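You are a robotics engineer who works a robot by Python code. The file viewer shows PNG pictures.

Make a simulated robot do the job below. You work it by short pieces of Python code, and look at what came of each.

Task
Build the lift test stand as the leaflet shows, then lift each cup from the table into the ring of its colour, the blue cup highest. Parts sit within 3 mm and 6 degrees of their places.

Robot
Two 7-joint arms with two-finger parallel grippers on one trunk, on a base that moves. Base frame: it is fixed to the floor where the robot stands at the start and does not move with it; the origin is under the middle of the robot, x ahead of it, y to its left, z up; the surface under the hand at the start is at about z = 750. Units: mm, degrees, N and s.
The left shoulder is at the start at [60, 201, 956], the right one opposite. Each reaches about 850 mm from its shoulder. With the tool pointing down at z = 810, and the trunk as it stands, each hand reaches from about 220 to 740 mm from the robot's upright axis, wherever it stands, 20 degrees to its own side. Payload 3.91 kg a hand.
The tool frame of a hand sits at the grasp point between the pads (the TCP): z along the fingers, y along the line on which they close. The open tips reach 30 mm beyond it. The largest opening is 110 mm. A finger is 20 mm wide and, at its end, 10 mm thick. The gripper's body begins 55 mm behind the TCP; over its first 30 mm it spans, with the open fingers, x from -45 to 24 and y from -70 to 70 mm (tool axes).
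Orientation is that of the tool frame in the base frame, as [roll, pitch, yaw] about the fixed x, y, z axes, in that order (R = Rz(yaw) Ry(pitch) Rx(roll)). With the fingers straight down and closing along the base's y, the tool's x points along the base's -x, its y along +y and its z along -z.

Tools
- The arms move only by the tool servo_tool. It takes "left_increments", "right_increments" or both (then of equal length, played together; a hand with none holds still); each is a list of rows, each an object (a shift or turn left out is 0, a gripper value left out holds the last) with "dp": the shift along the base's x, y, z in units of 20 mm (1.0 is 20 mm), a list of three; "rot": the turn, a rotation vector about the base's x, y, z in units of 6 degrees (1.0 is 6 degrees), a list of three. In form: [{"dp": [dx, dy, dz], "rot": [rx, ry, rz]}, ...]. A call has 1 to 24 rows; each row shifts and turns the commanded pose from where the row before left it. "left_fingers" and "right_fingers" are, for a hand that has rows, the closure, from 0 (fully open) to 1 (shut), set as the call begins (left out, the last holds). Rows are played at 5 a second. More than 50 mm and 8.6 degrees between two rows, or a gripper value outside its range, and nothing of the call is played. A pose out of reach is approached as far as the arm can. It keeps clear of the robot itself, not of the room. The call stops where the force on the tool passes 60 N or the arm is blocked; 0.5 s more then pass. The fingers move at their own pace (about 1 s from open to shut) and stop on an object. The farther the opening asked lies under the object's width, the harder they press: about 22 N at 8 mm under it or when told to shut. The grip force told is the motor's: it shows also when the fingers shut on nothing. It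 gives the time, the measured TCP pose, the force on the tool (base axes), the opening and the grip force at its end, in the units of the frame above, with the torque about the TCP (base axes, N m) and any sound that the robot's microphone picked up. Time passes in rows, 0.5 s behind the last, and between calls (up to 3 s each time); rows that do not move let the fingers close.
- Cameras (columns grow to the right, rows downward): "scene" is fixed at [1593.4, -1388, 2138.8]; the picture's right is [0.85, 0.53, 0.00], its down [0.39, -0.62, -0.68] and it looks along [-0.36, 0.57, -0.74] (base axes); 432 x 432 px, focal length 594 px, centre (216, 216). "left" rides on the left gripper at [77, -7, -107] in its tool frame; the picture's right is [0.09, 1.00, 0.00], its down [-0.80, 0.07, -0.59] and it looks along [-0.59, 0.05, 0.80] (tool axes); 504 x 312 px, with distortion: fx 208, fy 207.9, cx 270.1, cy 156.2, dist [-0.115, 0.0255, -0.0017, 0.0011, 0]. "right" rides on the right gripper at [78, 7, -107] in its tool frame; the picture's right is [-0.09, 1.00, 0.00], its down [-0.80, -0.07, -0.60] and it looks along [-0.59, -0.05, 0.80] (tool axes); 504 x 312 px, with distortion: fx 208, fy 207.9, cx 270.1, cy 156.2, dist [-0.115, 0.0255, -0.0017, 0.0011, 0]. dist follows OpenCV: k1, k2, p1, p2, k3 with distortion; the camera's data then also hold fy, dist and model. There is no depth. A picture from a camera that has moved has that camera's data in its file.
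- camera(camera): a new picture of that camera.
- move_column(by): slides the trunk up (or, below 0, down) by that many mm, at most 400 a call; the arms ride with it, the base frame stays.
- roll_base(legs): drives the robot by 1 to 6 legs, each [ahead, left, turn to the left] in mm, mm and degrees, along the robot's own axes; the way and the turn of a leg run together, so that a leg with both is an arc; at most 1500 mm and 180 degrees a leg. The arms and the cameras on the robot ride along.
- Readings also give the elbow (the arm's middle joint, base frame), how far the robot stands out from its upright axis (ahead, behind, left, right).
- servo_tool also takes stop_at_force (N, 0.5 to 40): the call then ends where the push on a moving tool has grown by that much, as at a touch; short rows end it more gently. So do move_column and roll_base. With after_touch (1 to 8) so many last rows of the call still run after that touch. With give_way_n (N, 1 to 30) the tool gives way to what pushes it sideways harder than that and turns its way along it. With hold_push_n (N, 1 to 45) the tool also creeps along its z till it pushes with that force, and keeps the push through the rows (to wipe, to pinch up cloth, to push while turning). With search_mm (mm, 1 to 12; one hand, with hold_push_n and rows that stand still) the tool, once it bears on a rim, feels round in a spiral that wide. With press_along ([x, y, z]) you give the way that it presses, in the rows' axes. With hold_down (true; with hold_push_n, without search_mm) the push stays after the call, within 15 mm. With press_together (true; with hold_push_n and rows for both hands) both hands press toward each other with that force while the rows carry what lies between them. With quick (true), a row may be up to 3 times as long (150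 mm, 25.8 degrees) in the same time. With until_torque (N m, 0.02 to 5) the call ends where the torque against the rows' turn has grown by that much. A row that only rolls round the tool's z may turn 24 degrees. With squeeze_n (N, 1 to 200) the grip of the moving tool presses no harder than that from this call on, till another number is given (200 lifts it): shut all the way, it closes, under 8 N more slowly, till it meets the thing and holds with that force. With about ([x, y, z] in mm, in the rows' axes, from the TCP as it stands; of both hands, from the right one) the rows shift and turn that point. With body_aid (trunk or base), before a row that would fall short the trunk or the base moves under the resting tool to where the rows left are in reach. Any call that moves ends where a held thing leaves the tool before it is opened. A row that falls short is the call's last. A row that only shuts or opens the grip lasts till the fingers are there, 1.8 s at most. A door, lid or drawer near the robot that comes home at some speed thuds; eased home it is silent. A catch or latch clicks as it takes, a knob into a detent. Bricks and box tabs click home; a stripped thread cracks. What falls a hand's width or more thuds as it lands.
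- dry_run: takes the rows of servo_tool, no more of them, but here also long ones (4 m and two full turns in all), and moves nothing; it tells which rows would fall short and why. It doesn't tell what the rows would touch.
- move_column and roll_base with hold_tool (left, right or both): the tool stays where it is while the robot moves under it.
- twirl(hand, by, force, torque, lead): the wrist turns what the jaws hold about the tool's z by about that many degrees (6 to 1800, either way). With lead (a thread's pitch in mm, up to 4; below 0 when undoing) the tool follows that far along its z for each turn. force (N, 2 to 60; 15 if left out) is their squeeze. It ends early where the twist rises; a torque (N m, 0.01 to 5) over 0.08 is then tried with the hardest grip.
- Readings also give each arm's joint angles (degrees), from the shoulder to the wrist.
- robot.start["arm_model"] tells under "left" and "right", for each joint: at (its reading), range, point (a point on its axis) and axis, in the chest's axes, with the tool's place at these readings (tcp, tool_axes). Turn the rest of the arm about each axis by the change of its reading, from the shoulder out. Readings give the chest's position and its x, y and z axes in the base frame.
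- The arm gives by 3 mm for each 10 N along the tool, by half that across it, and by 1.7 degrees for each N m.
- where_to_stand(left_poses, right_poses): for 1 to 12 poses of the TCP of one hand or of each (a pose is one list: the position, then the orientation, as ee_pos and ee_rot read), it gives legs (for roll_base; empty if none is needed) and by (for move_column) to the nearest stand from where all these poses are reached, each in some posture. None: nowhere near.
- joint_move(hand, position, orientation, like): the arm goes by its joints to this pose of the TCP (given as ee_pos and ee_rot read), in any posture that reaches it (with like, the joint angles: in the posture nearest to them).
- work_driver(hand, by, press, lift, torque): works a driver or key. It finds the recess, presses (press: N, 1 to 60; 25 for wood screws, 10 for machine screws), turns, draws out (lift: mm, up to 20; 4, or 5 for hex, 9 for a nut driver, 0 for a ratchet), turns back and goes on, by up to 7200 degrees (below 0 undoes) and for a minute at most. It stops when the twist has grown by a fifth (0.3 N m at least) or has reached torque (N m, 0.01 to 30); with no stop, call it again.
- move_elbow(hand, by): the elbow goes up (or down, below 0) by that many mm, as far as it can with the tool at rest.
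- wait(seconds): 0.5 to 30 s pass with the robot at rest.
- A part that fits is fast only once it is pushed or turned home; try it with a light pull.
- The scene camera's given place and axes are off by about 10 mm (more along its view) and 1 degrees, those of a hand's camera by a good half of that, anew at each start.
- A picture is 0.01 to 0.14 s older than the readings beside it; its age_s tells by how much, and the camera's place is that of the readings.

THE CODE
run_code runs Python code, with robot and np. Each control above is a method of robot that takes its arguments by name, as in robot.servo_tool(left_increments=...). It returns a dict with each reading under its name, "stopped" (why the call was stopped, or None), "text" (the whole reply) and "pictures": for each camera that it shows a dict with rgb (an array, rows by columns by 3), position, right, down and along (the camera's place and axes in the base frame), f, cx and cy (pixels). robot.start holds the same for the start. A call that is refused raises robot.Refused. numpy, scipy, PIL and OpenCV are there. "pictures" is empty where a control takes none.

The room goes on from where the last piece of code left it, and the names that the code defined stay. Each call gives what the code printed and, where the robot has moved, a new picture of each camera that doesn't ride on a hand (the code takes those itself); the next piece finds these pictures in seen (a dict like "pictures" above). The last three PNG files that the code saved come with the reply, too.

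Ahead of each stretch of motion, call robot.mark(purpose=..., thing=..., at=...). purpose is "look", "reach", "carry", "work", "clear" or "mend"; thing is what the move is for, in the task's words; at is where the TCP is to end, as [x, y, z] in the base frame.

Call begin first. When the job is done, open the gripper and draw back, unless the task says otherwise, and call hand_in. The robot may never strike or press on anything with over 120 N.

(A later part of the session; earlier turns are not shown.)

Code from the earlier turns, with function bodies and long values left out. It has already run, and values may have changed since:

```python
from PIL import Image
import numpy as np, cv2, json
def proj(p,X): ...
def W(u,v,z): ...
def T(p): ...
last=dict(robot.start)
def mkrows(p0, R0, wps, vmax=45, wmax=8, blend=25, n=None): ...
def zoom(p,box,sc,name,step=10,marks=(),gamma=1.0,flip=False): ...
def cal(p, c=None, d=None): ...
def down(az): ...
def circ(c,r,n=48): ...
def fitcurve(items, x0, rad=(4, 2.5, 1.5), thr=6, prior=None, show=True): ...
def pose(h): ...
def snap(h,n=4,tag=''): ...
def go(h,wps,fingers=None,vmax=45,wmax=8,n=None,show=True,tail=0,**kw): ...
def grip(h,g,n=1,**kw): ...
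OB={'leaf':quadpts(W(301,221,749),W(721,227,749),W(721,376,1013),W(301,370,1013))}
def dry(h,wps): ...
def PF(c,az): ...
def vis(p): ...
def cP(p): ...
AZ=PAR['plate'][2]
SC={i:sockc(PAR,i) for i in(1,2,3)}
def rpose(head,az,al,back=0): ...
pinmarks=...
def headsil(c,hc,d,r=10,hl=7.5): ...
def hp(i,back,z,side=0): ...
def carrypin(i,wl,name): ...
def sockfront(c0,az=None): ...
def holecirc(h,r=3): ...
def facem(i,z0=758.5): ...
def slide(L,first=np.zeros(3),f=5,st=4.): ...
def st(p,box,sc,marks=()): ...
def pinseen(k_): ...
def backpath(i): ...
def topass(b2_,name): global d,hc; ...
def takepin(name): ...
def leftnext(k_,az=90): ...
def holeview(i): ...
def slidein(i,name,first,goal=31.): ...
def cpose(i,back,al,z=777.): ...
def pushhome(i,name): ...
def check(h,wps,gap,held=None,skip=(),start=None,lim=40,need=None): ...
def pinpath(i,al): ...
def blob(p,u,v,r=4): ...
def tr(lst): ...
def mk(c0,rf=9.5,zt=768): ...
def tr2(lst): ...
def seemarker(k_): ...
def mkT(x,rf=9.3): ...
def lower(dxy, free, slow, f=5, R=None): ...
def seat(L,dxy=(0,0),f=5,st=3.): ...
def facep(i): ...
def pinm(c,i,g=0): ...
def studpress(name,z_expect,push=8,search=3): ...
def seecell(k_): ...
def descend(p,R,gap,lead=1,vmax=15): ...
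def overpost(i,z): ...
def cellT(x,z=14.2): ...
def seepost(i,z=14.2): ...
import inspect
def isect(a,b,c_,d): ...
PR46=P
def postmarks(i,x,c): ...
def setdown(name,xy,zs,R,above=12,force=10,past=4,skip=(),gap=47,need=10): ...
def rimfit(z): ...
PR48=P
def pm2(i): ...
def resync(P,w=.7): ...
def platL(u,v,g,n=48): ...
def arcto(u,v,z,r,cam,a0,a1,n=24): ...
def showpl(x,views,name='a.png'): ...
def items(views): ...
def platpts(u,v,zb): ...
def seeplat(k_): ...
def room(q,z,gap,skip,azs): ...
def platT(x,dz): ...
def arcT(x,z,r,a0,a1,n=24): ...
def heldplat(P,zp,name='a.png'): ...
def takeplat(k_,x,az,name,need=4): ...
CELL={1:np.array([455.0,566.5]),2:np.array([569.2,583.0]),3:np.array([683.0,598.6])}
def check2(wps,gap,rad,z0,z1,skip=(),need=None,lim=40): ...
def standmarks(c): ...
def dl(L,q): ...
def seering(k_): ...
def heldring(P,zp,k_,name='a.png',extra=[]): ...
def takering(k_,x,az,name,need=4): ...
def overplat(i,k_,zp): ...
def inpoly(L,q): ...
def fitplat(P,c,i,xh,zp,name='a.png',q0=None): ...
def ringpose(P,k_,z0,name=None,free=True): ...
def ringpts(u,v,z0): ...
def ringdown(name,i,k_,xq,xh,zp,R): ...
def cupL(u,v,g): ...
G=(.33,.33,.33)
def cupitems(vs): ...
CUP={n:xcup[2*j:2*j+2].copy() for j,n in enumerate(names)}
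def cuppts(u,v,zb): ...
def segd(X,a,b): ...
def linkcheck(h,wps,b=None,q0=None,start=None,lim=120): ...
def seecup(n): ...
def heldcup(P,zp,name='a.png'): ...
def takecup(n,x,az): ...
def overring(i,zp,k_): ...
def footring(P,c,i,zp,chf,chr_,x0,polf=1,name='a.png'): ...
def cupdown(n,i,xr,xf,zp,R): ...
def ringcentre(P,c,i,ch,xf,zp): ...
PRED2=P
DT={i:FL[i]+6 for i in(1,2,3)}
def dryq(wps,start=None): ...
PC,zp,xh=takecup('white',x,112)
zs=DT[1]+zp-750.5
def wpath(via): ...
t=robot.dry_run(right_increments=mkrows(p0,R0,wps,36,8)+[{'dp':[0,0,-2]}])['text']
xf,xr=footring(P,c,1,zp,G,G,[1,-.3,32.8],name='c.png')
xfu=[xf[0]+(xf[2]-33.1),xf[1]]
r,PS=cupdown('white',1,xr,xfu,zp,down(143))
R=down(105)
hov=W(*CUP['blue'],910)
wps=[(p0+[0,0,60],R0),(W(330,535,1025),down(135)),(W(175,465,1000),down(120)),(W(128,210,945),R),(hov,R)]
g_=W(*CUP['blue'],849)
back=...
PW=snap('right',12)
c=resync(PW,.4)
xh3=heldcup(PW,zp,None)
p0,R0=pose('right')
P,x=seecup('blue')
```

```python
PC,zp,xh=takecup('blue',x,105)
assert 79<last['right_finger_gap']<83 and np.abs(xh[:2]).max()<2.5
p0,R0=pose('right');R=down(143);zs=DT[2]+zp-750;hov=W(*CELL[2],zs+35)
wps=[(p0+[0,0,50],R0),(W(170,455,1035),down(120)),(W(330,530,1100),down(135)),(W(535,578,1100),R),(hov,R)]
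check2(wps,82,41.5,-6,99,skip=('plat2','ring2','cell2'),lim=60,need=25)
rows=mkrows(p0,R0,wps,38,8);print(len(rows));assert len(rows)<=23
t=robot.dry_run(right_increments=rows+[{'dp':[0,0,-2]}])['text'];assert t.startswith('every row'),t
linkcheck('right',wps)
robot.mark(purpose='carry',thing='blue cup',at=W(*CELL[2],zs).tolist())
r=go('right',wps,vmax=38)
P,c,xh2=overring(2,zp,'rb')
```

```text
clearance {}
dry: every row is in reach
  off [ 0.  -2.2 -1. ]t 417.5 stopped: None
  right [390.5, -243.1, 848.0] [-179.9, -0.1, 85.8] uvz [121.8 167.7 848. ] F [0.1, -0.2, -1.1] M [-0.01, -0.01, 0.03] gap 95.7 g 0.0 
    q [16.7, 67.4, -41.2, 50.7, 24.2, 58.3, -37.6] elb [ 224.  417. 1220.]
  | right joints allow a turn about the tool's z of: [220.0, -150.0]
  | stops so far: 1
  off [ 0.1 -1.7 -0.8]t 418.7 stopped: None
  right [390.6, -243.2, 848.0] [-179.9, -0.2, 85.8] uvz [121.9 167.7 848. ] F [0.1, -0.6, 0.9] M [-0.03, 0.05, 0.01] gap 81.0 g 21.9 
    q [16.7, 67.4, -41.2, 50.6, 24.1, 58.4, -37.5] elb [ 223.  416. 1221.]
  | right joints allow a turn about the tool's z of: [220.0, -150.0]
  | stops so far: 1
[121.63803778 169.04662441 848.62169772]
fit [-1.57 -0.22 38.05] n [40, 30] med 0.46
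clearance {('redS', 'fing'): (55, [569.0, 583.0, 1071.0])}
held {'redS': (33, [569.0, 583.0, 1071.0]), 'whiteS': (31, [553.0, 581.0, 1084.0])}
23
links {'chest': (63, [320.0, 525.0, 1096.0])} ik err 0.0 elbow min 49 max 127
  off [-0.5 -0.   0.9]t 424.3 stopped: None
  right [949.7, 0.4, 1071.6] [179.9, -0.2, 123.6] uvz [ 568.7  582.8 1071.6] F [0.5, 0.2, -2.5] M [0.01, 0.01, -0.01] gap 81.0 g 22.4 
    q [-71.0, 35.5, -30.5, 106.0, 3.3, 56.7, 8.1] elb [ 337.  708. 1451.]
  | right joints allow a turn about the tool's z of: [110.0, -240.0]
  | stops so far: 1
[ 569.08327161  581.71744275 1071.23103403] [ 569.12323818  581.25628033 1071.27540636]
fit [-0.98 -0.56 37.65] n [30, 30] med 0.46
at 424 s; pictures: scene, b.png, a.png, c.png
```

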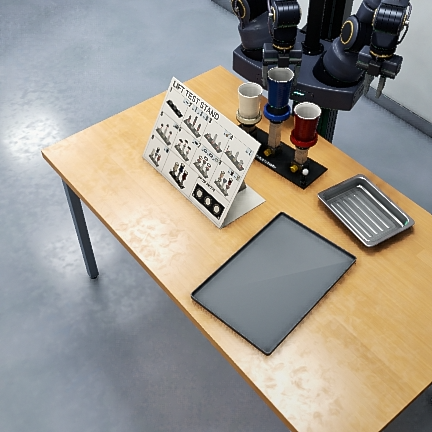

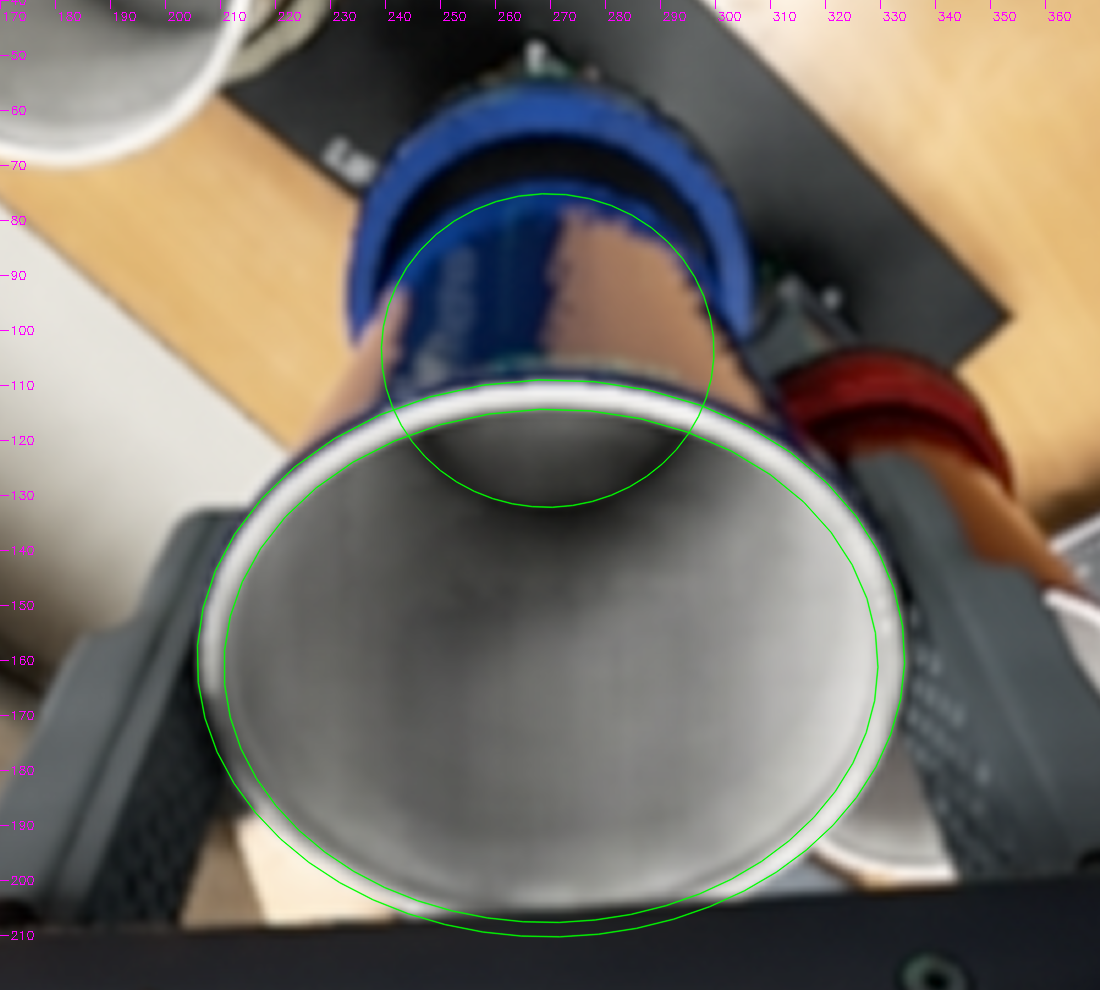

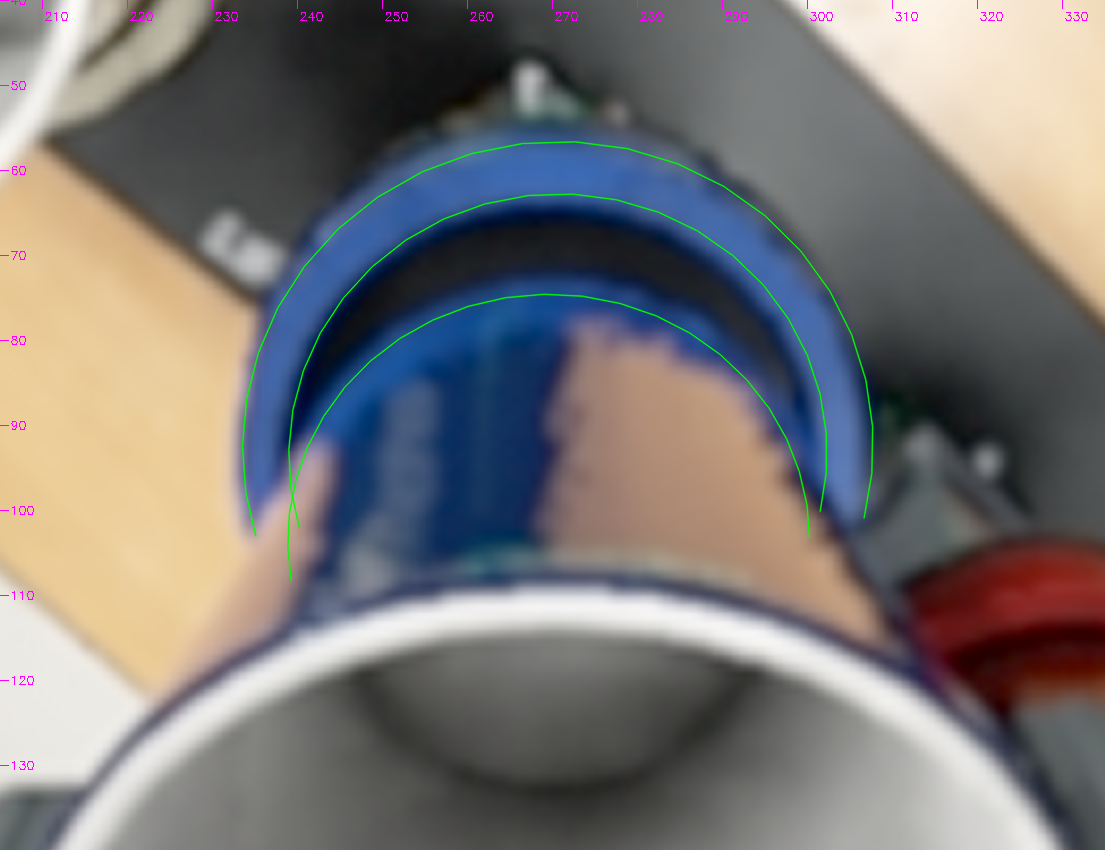

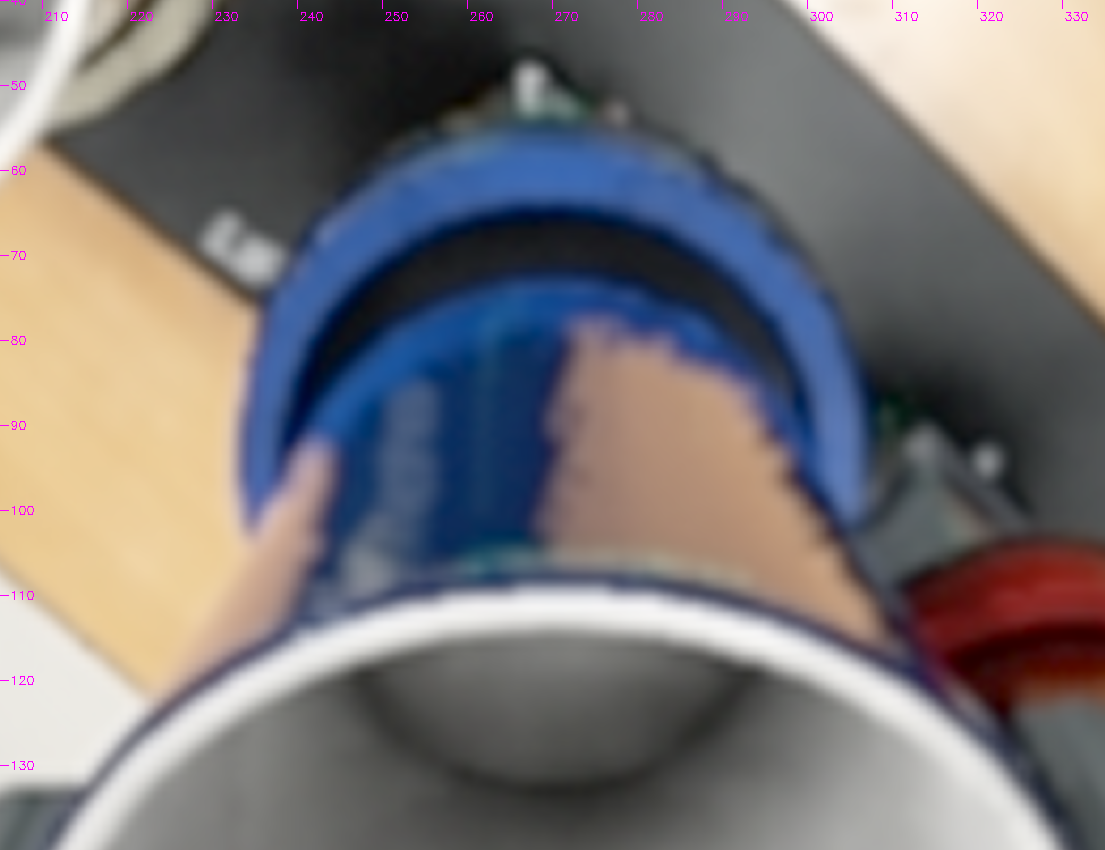

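```python
xf,xr=footring(P,c,2,zp,(0,0,1),(0,0,1),[0,-.3,32.9],name='c.png')
assert np.linalg.norm(xr-CELL[2])<3 and abs(xf[0])<3 and abs(xf[1])<2
xfu=[xf[0]+(xf[2]-33.1),xf[1]];print(xfu)
r,PS=cupdown('blue',2,xr,xfu,zp,down(143))
xr2=ringcentre(PS,cal(PS),2,(0,0,1),xfu,zp)
```

```text
fit [-0.21  0.18 32.96] n [30] med 0.09
fit [569.05 581.36] n [30] med 0.08
foot [569.3 582.  974.1] ring [569.1 581.4] model [569.2 583. ]
[np.float64(-0.3478294395103075), np.float64(0.1831627718758654)]
clearance {}
held {}
  off [-0.3  1.1  1.6]t 425.5 stopped: None
  right [948.9, 0.2, 1053.8] [180.0, 0.2, 123.7] uvz [ 568.   582.3 1053.8] F [-0.6, 0.9, -3.4] M [0.0, 0.01, -0.01] gap 81.0 g 21.6 
    q [-71.1, 37.7, -31.4, 107.8, 5.1, 52.9, 6.4] elb [ 351.  707. 1448.]
  | right joints allow a turn about the tool's z of: [110.0, -240.0]
  | stops so far: 1
  off [0.4 1.4 4.9]t 427.3 stopped: stopped in row 6 (right hand): the force on the tool changed by as much as was asked; the commanded pose now lies on the row's line, as far along as the tool got
  right [949.5, 0.8, 1035.9] [-179.9, 0.2, 123.6] uvz [ 568.4  583.1 1035.9] F [0.7, -0.8, -1.4] M [-0.08, 0.02, 0.02] gap 81.0 g 21.6 
    q [-70.1, 39.4, -30.5, 109.1, 5.5, 49.7, 6.2] elb [ 359.  709. 1440.]
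  | right joints allow a turn about the tool's z of: [110.0, -240.0]
  | stops so far: 1
  | stopped in row 6 (right hand): the force on the tool changed by as much as was asked; the commanded pose now lies on the row's line, as far along as the tool got
z 1035.9 1035.8 1035.8 expected 1035.2
fit [-1.04 -0.59 37.68] n [30, 30] med 0.4
fit [568.82 583.02] n [30] med 0.05
ring in tool [ 0.53  0.17 88.72] foot [np.float64(-0.3478294395103075), np.float64(0.1831627718758654)]
at 427 s; pictures: scene, c.png, b.png, a.png
```

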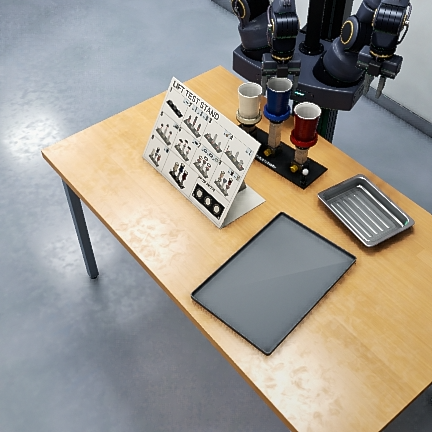

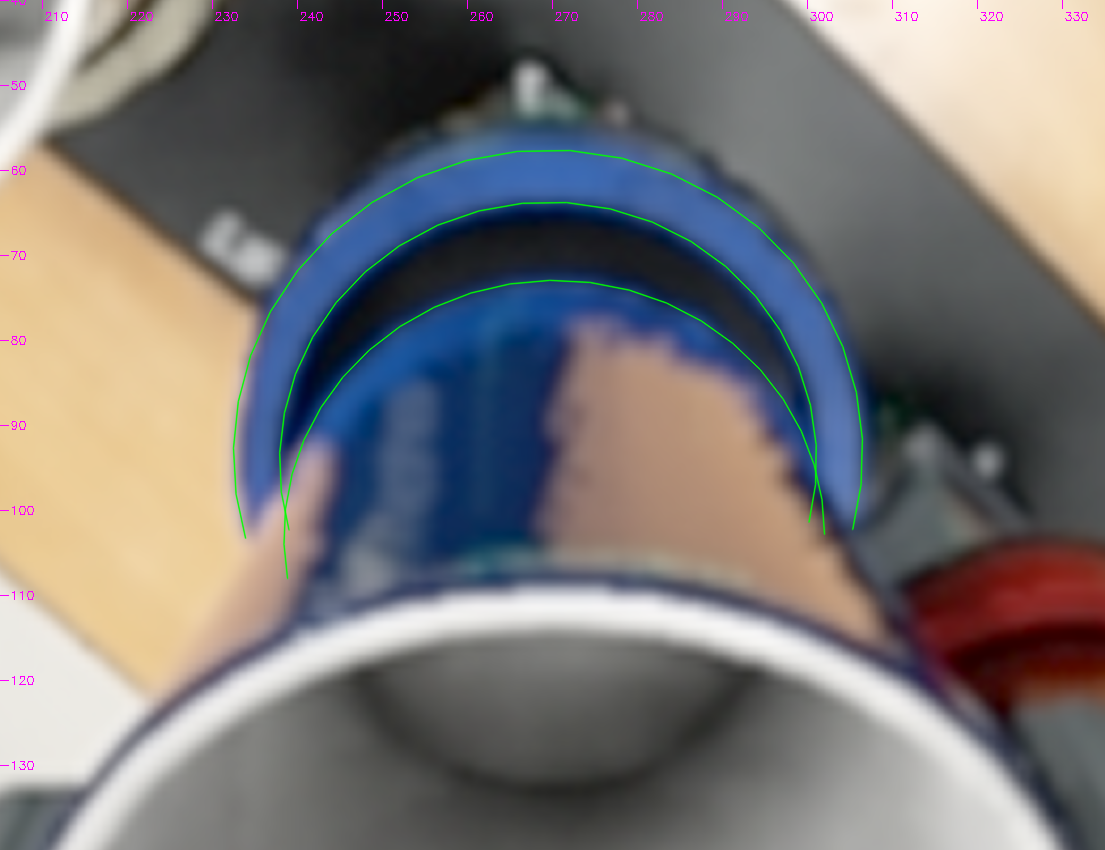

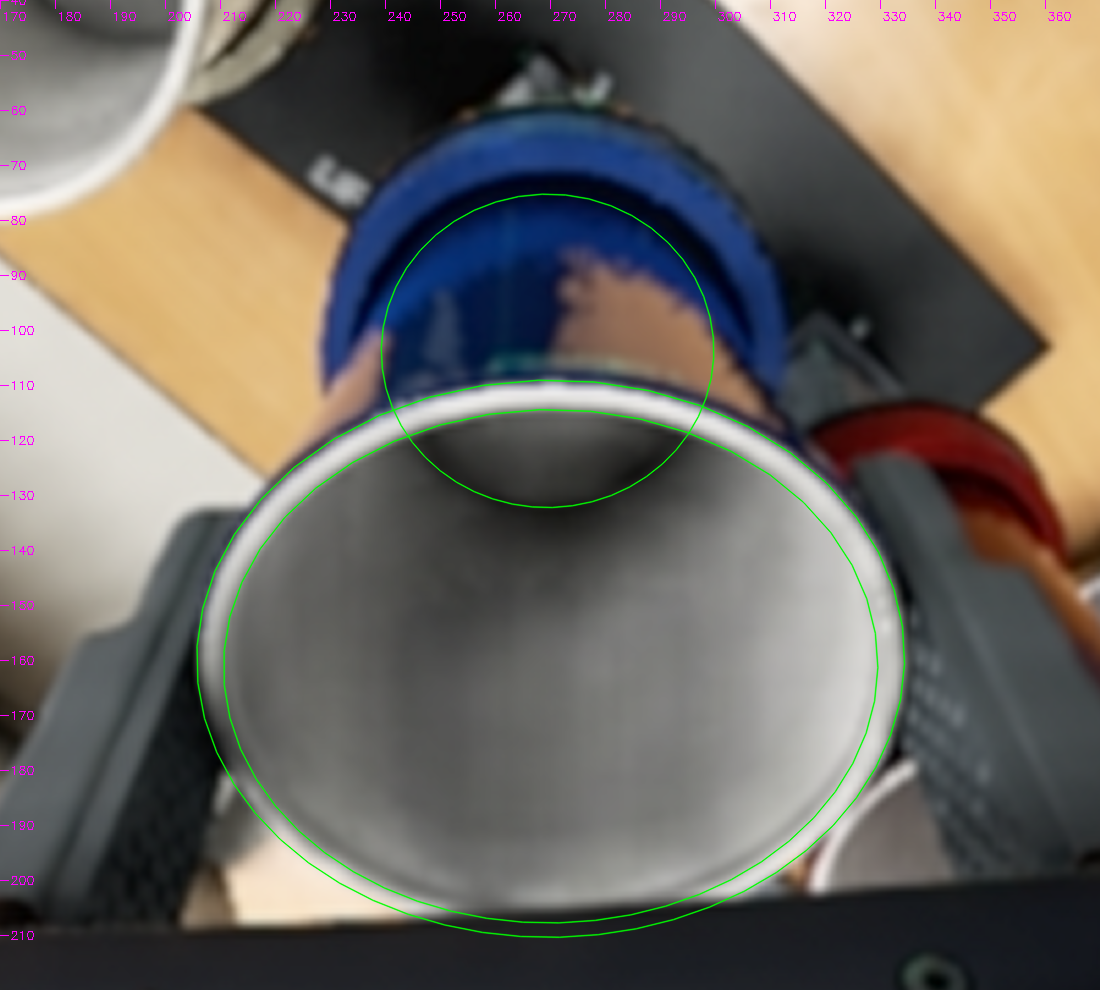

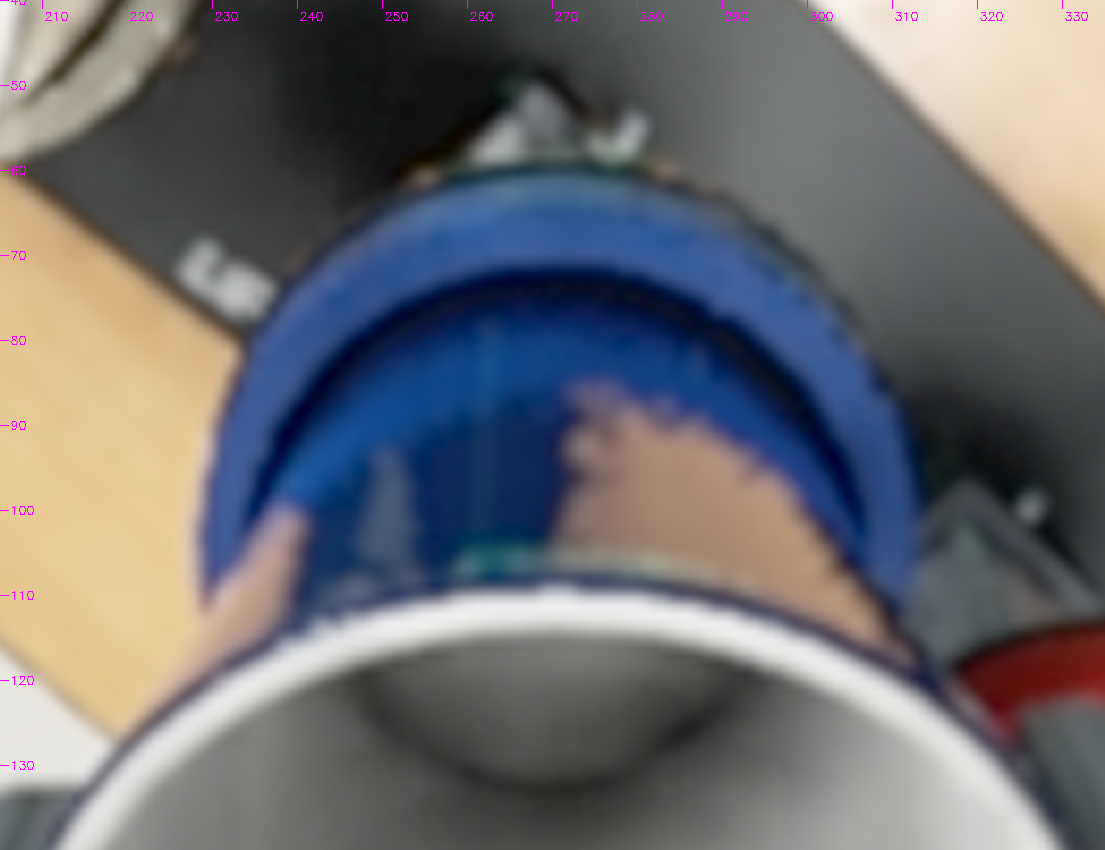

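```python
OB['blueS']=cuppts(*CELL[2],DT[2])
p0,R0=pose('right');endp=W(300,520,1170)
wps=[(p0+[0,0,70],R0),(W(500,570,1145),R0),(endp,down(143))]
check('right',wps,96,skip=('blueS',),need=15,lim=50);assert dry('right',wps)
robot.mark(purpose='clear',thing='blue cup',at=endp.tolist())
grip('right',96)
PB=snap('right',12);c=resync(PB,.4);xh3=heldcup(PB,zp,None);ringcentre(PB,c,2,(0,0,1),xh3,zp)
p0,R0=pose('right');wps[0]=(p0+[0,0,70],R0)
r=go('right',wps)
PE=snap('right',16);resync(PE,.5);PL_=snap('left',16);SE=snap('scene',24)
zoom(PE,(0,0,504,312),2.5,'a.png',gamma=.8,step=50)
zoom(PL_,(0,0,504,312),2.5,'b.png',gamma=.8,step=50)
zoom(SE,(225,60,345,195),8,'c.png',gamma=.7)
```

```text
clearance {('redS', 'fing'): (36, [569.0, 583.0, 1036.0])}
dry: every row is in reach
  off [-0.9  0.6  0.6]t 428.1 stopped: None
  right [949.0, 1.1, 1036.4] [-179.9, 0.1, 123.6] uvz [ 567.8  583.2 1036.4] F [0.5, 0.9, -0.6] M [0.02, 0.02, -0.02] gap 96.0 g 0.0 
    q [-70.1, 39.3, -30.6, 109.1, 5.5, 49.8, 6.2] elb [ 359.  709. 1440.]
  | right joints allow a turn about the tool's z of: [110.0, -240.0]
  | stops so far: 1
fit [-2.   -0.44 37.63] n [35, 27] med 0.36
fit [569.46 582.76] n [30] med 0.08
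ring in tool [-0.38  0.47 88.99] foot [-2.00408566 -0.44400728 37.62540213]
  off [-0.8 -0.9 -0.9]t 430.5 stopped: None
  right [674.6, 29.3, 1169.1] [179.7, 0.0, 123.6] uvz [ 299.6  518.9 1169.1] F [0.0, 1.2, 0.2] M [0.01, 0.0, 0.04] gap 96.0 g 0.1 
    q [-68.9, -15.7, -43.5, 117.6, -28.3, 84.6, -0.2] elb [  51.  708. 1405.]
  | right joints allow a turn about the tool's z of: [180.0, -210.0]
  | stops so far: 1
at 430 s; pictures: scene, a.png, b.png, c.png
```

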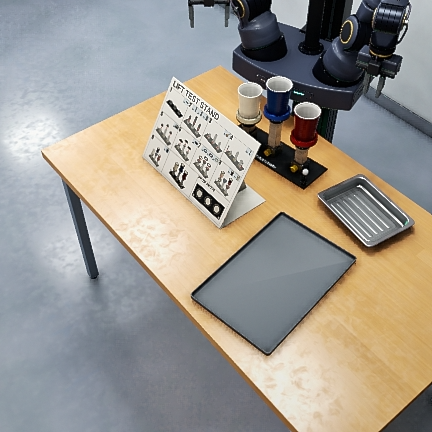

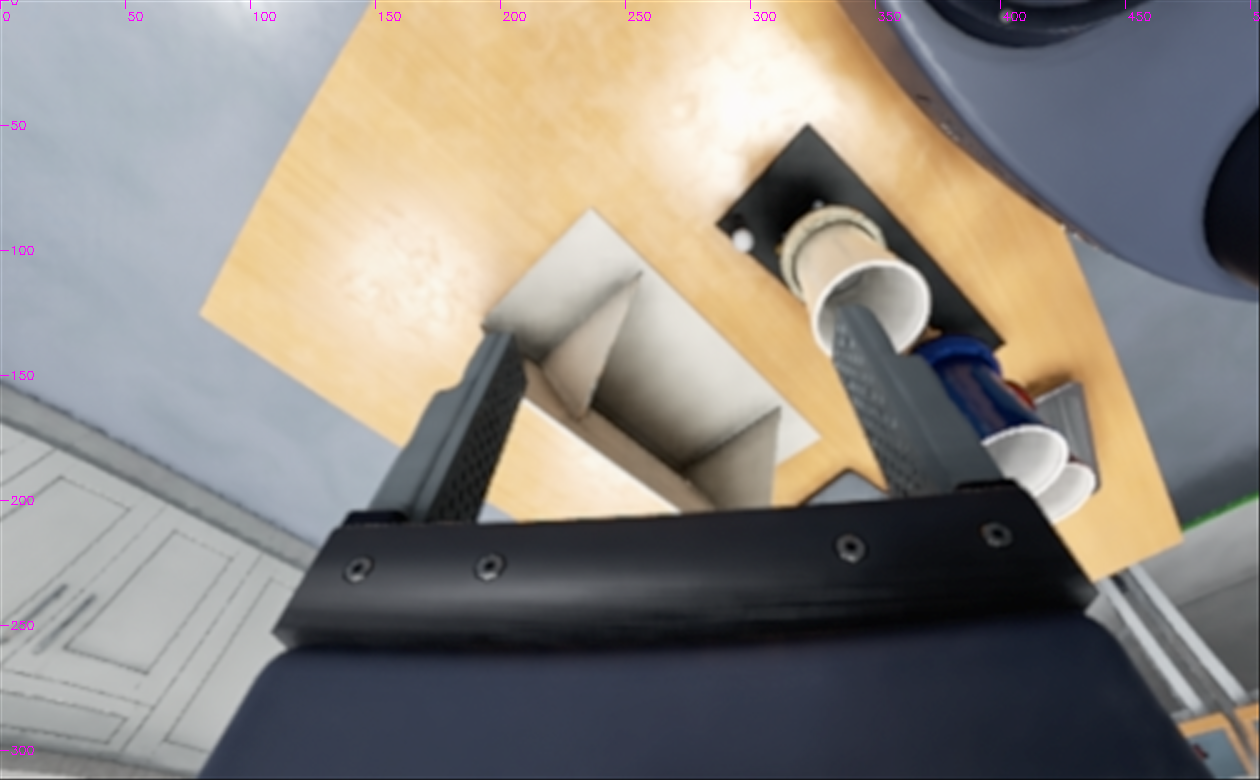

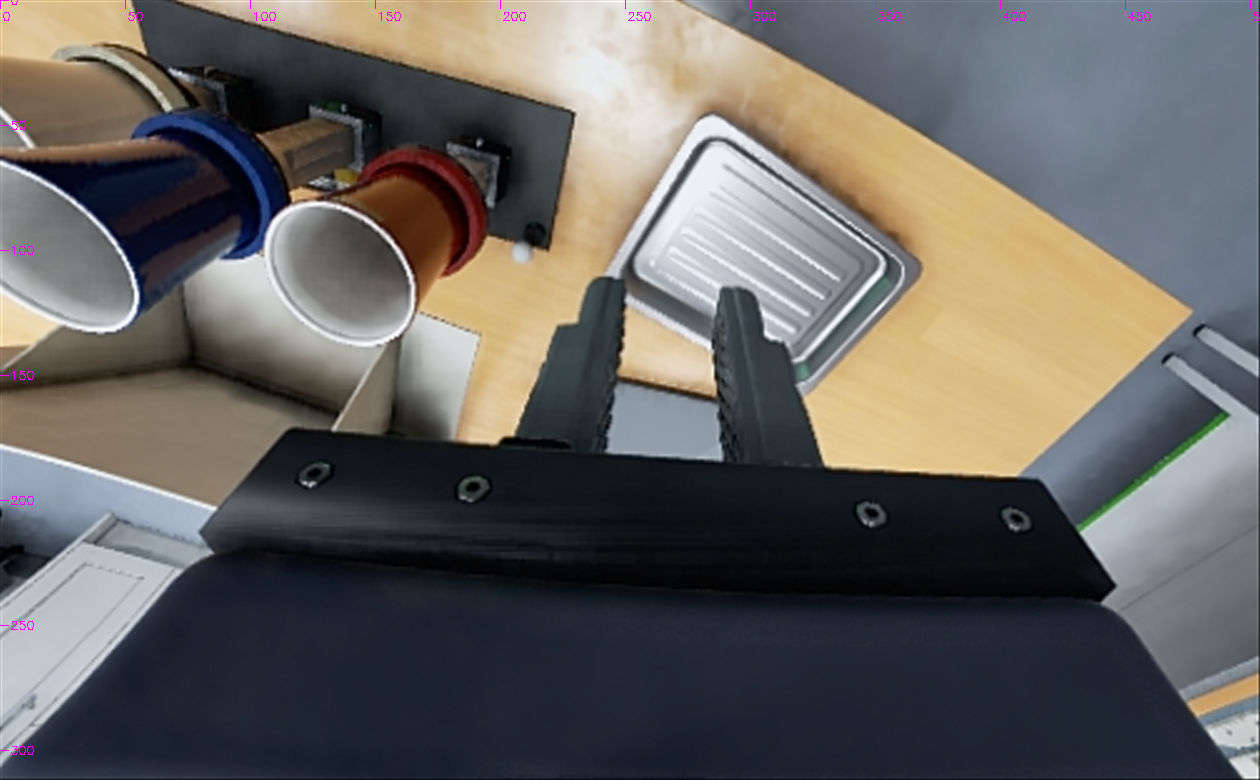

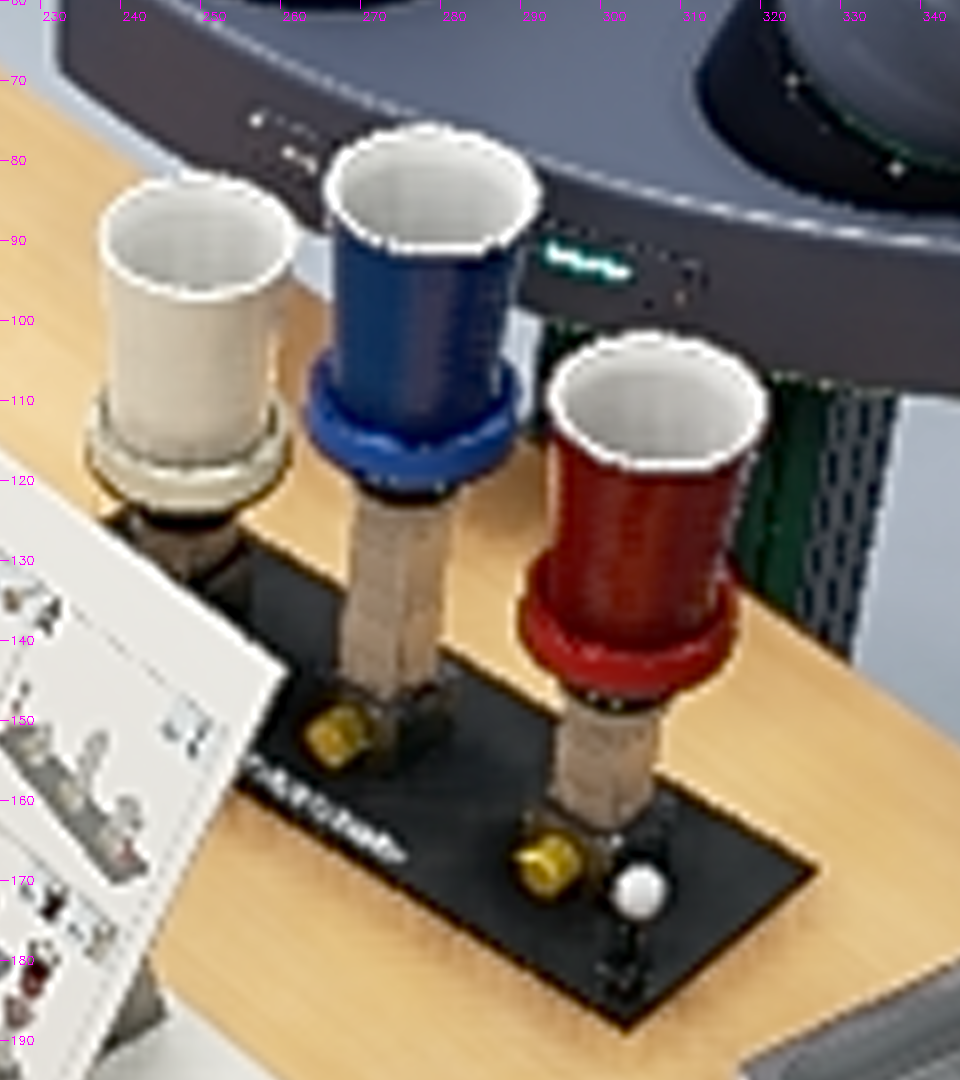

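```python
cl=cal(PL_)
m=[]
for i in(1,2,3):
    m+=[proj(cl,circ(W(*CELL[i],DT[i]+103.5),40.3,48))]
zoom(PL_,(10,10,230,145),6,'a.png',gamma=.5,marks=m)
for P_,ids in((PL_,(2,3)),(PE,(1,))):
    cc=cal(P_)
    for i in ids:
        mm=vis(P_)
        x=fitcurve([(P_,cc,(lambda x:[arcto(x[0],x[1],DT[i]+103.5,37.2,cc,0,350,48)]),-1,G,mm)],CELL[i],rad=(3,2,1.2),thr=5,show=False);print('rim',i,x.round(1),'post',CELL[i])
S0=robot.start['pictures']['scene']['rgb']
Image.fromarray(np.hstack([cv2.resize(S0,None,fx=1.8,fy=1.8,interpolation=cv2.INTER_CUBIC),cv2.resize(SE['rgb'],None,fx=1.8,fy=1.8,interpolation=cv2.INTER_CUBIC)])).save('b.png')
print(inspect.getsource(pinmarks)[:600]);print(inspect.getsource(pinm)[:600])
ims=[]
for P_,i in((PR46,1),(PW,1),(PE,1),(PR48,2),(PL_,2),(PB,2),(PL_,3),(PRED2,3)):
    cc=cal(P_);F=PF(W(*T(SC[i])[:2],778),AZ);a=[int(t) for t in proj(cc,F(0,24)[None])[0]]
    ims.append(zoom(P_,(a[0]-16,a[1]-16,a[0]+16,a[1]+16),10,None,gamma=.45,step=0,marks=[proj(cc,F(0,22)[None]),proj(cc,F(0,30)[None])]))
Image.fromarray(np.vstack([np.hstack(ims[:4]),np.hstack(ims[4:])])).save('c.png')
```

```text
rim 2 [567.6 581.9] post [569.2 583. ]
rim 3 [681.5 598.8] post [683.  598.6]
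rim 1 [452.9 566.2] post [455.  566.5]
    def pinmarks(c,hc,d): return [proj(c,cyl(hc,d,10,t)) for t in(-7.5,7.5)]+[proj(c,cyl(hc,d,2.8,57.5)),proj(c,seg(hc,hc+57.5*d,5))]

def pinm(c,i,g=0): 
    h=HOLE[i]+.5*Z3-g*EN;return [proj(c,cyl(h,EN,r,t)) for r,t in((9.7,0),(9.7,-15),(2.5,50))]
at 430 s; pictures: a.png, b.png, c.png
```

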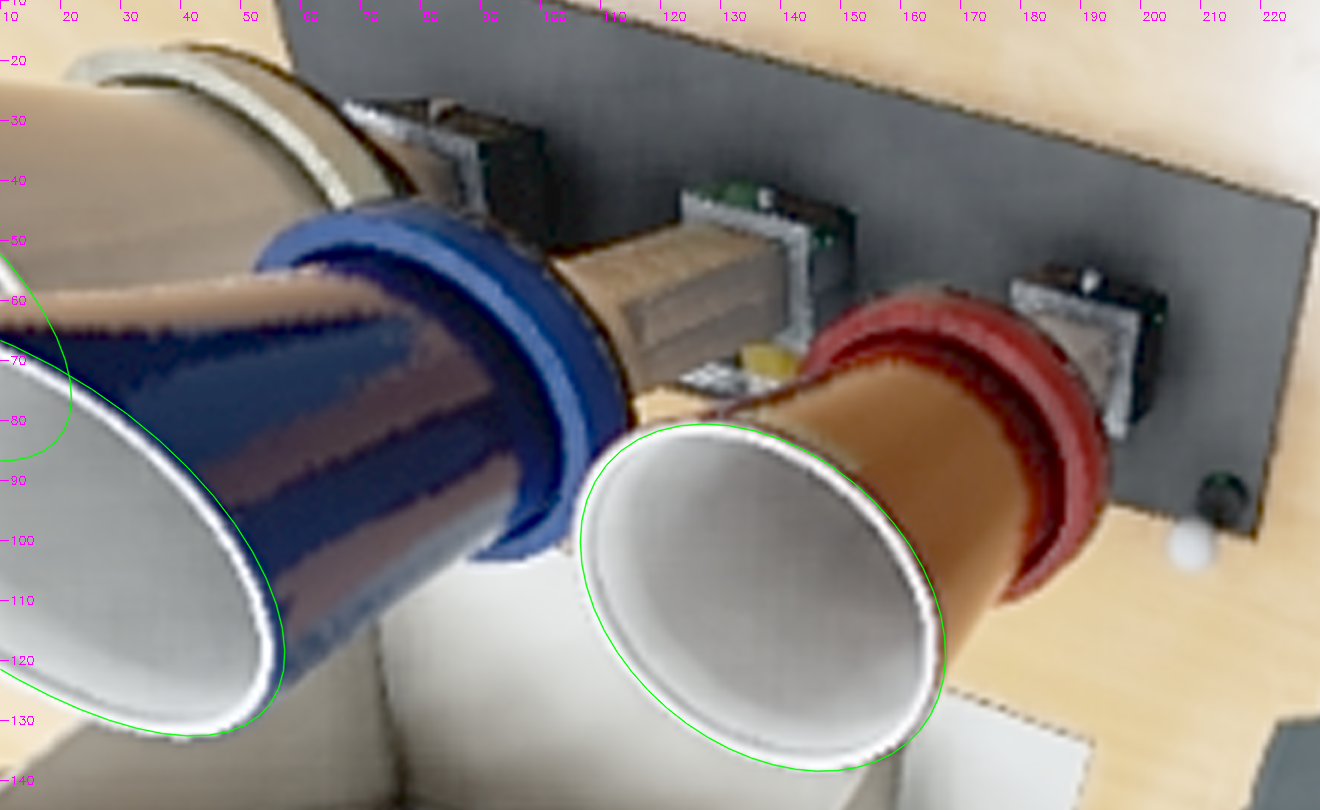

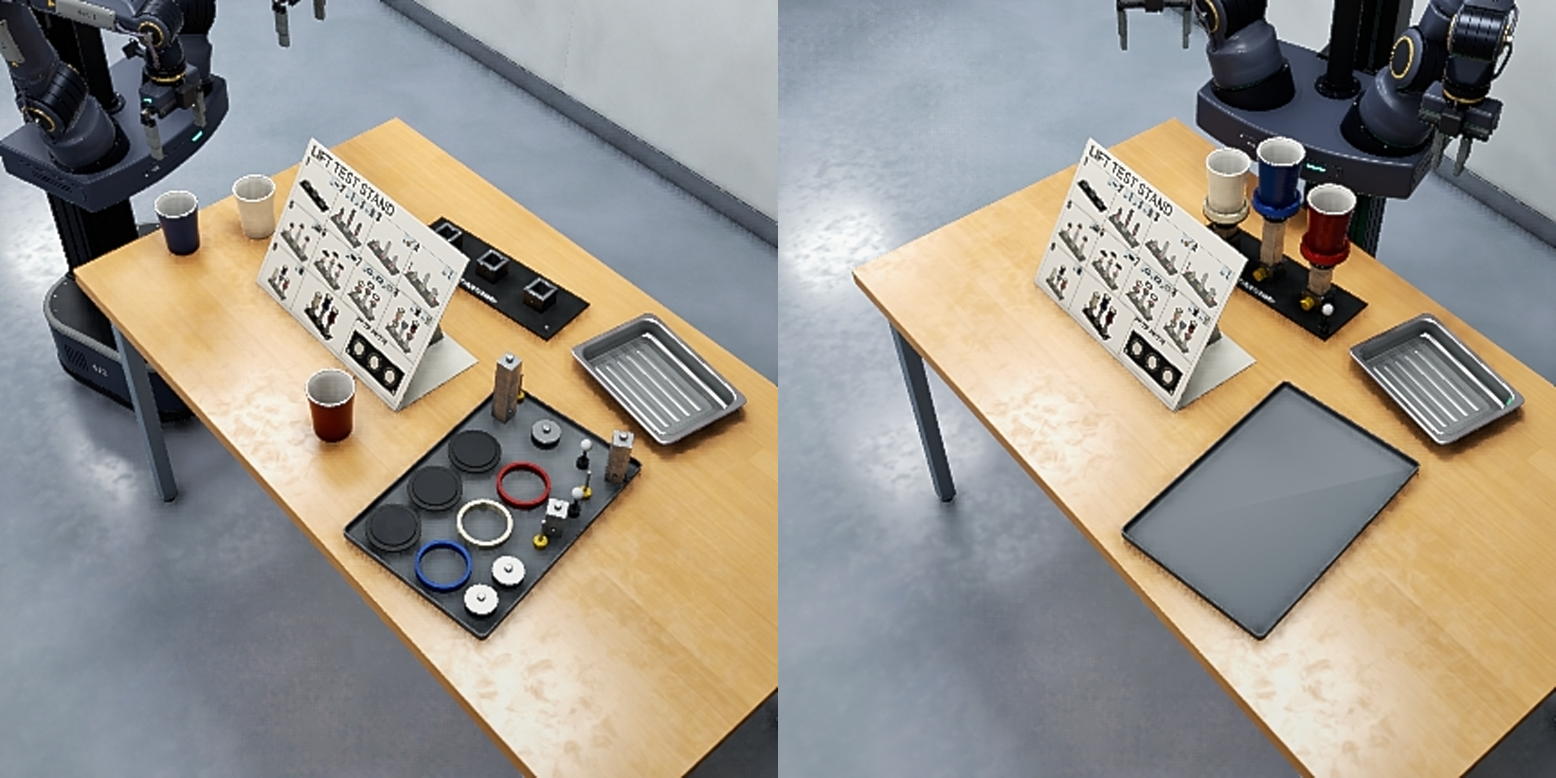

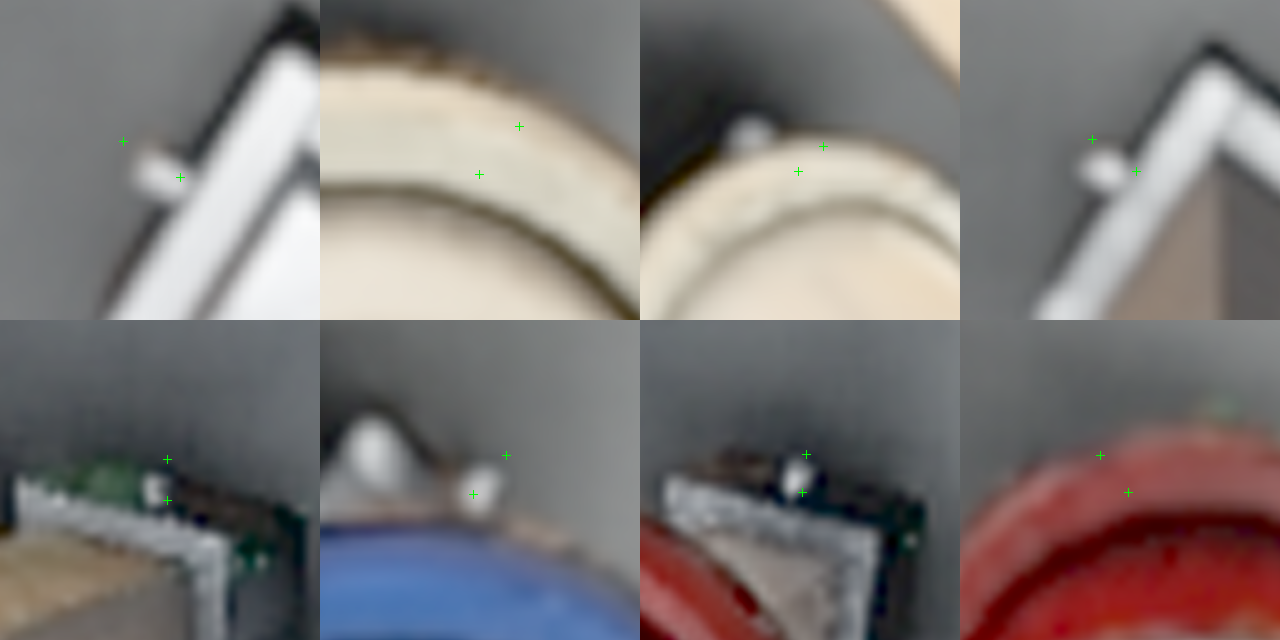

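Request:
hand_in()

```text
Handed in.
```

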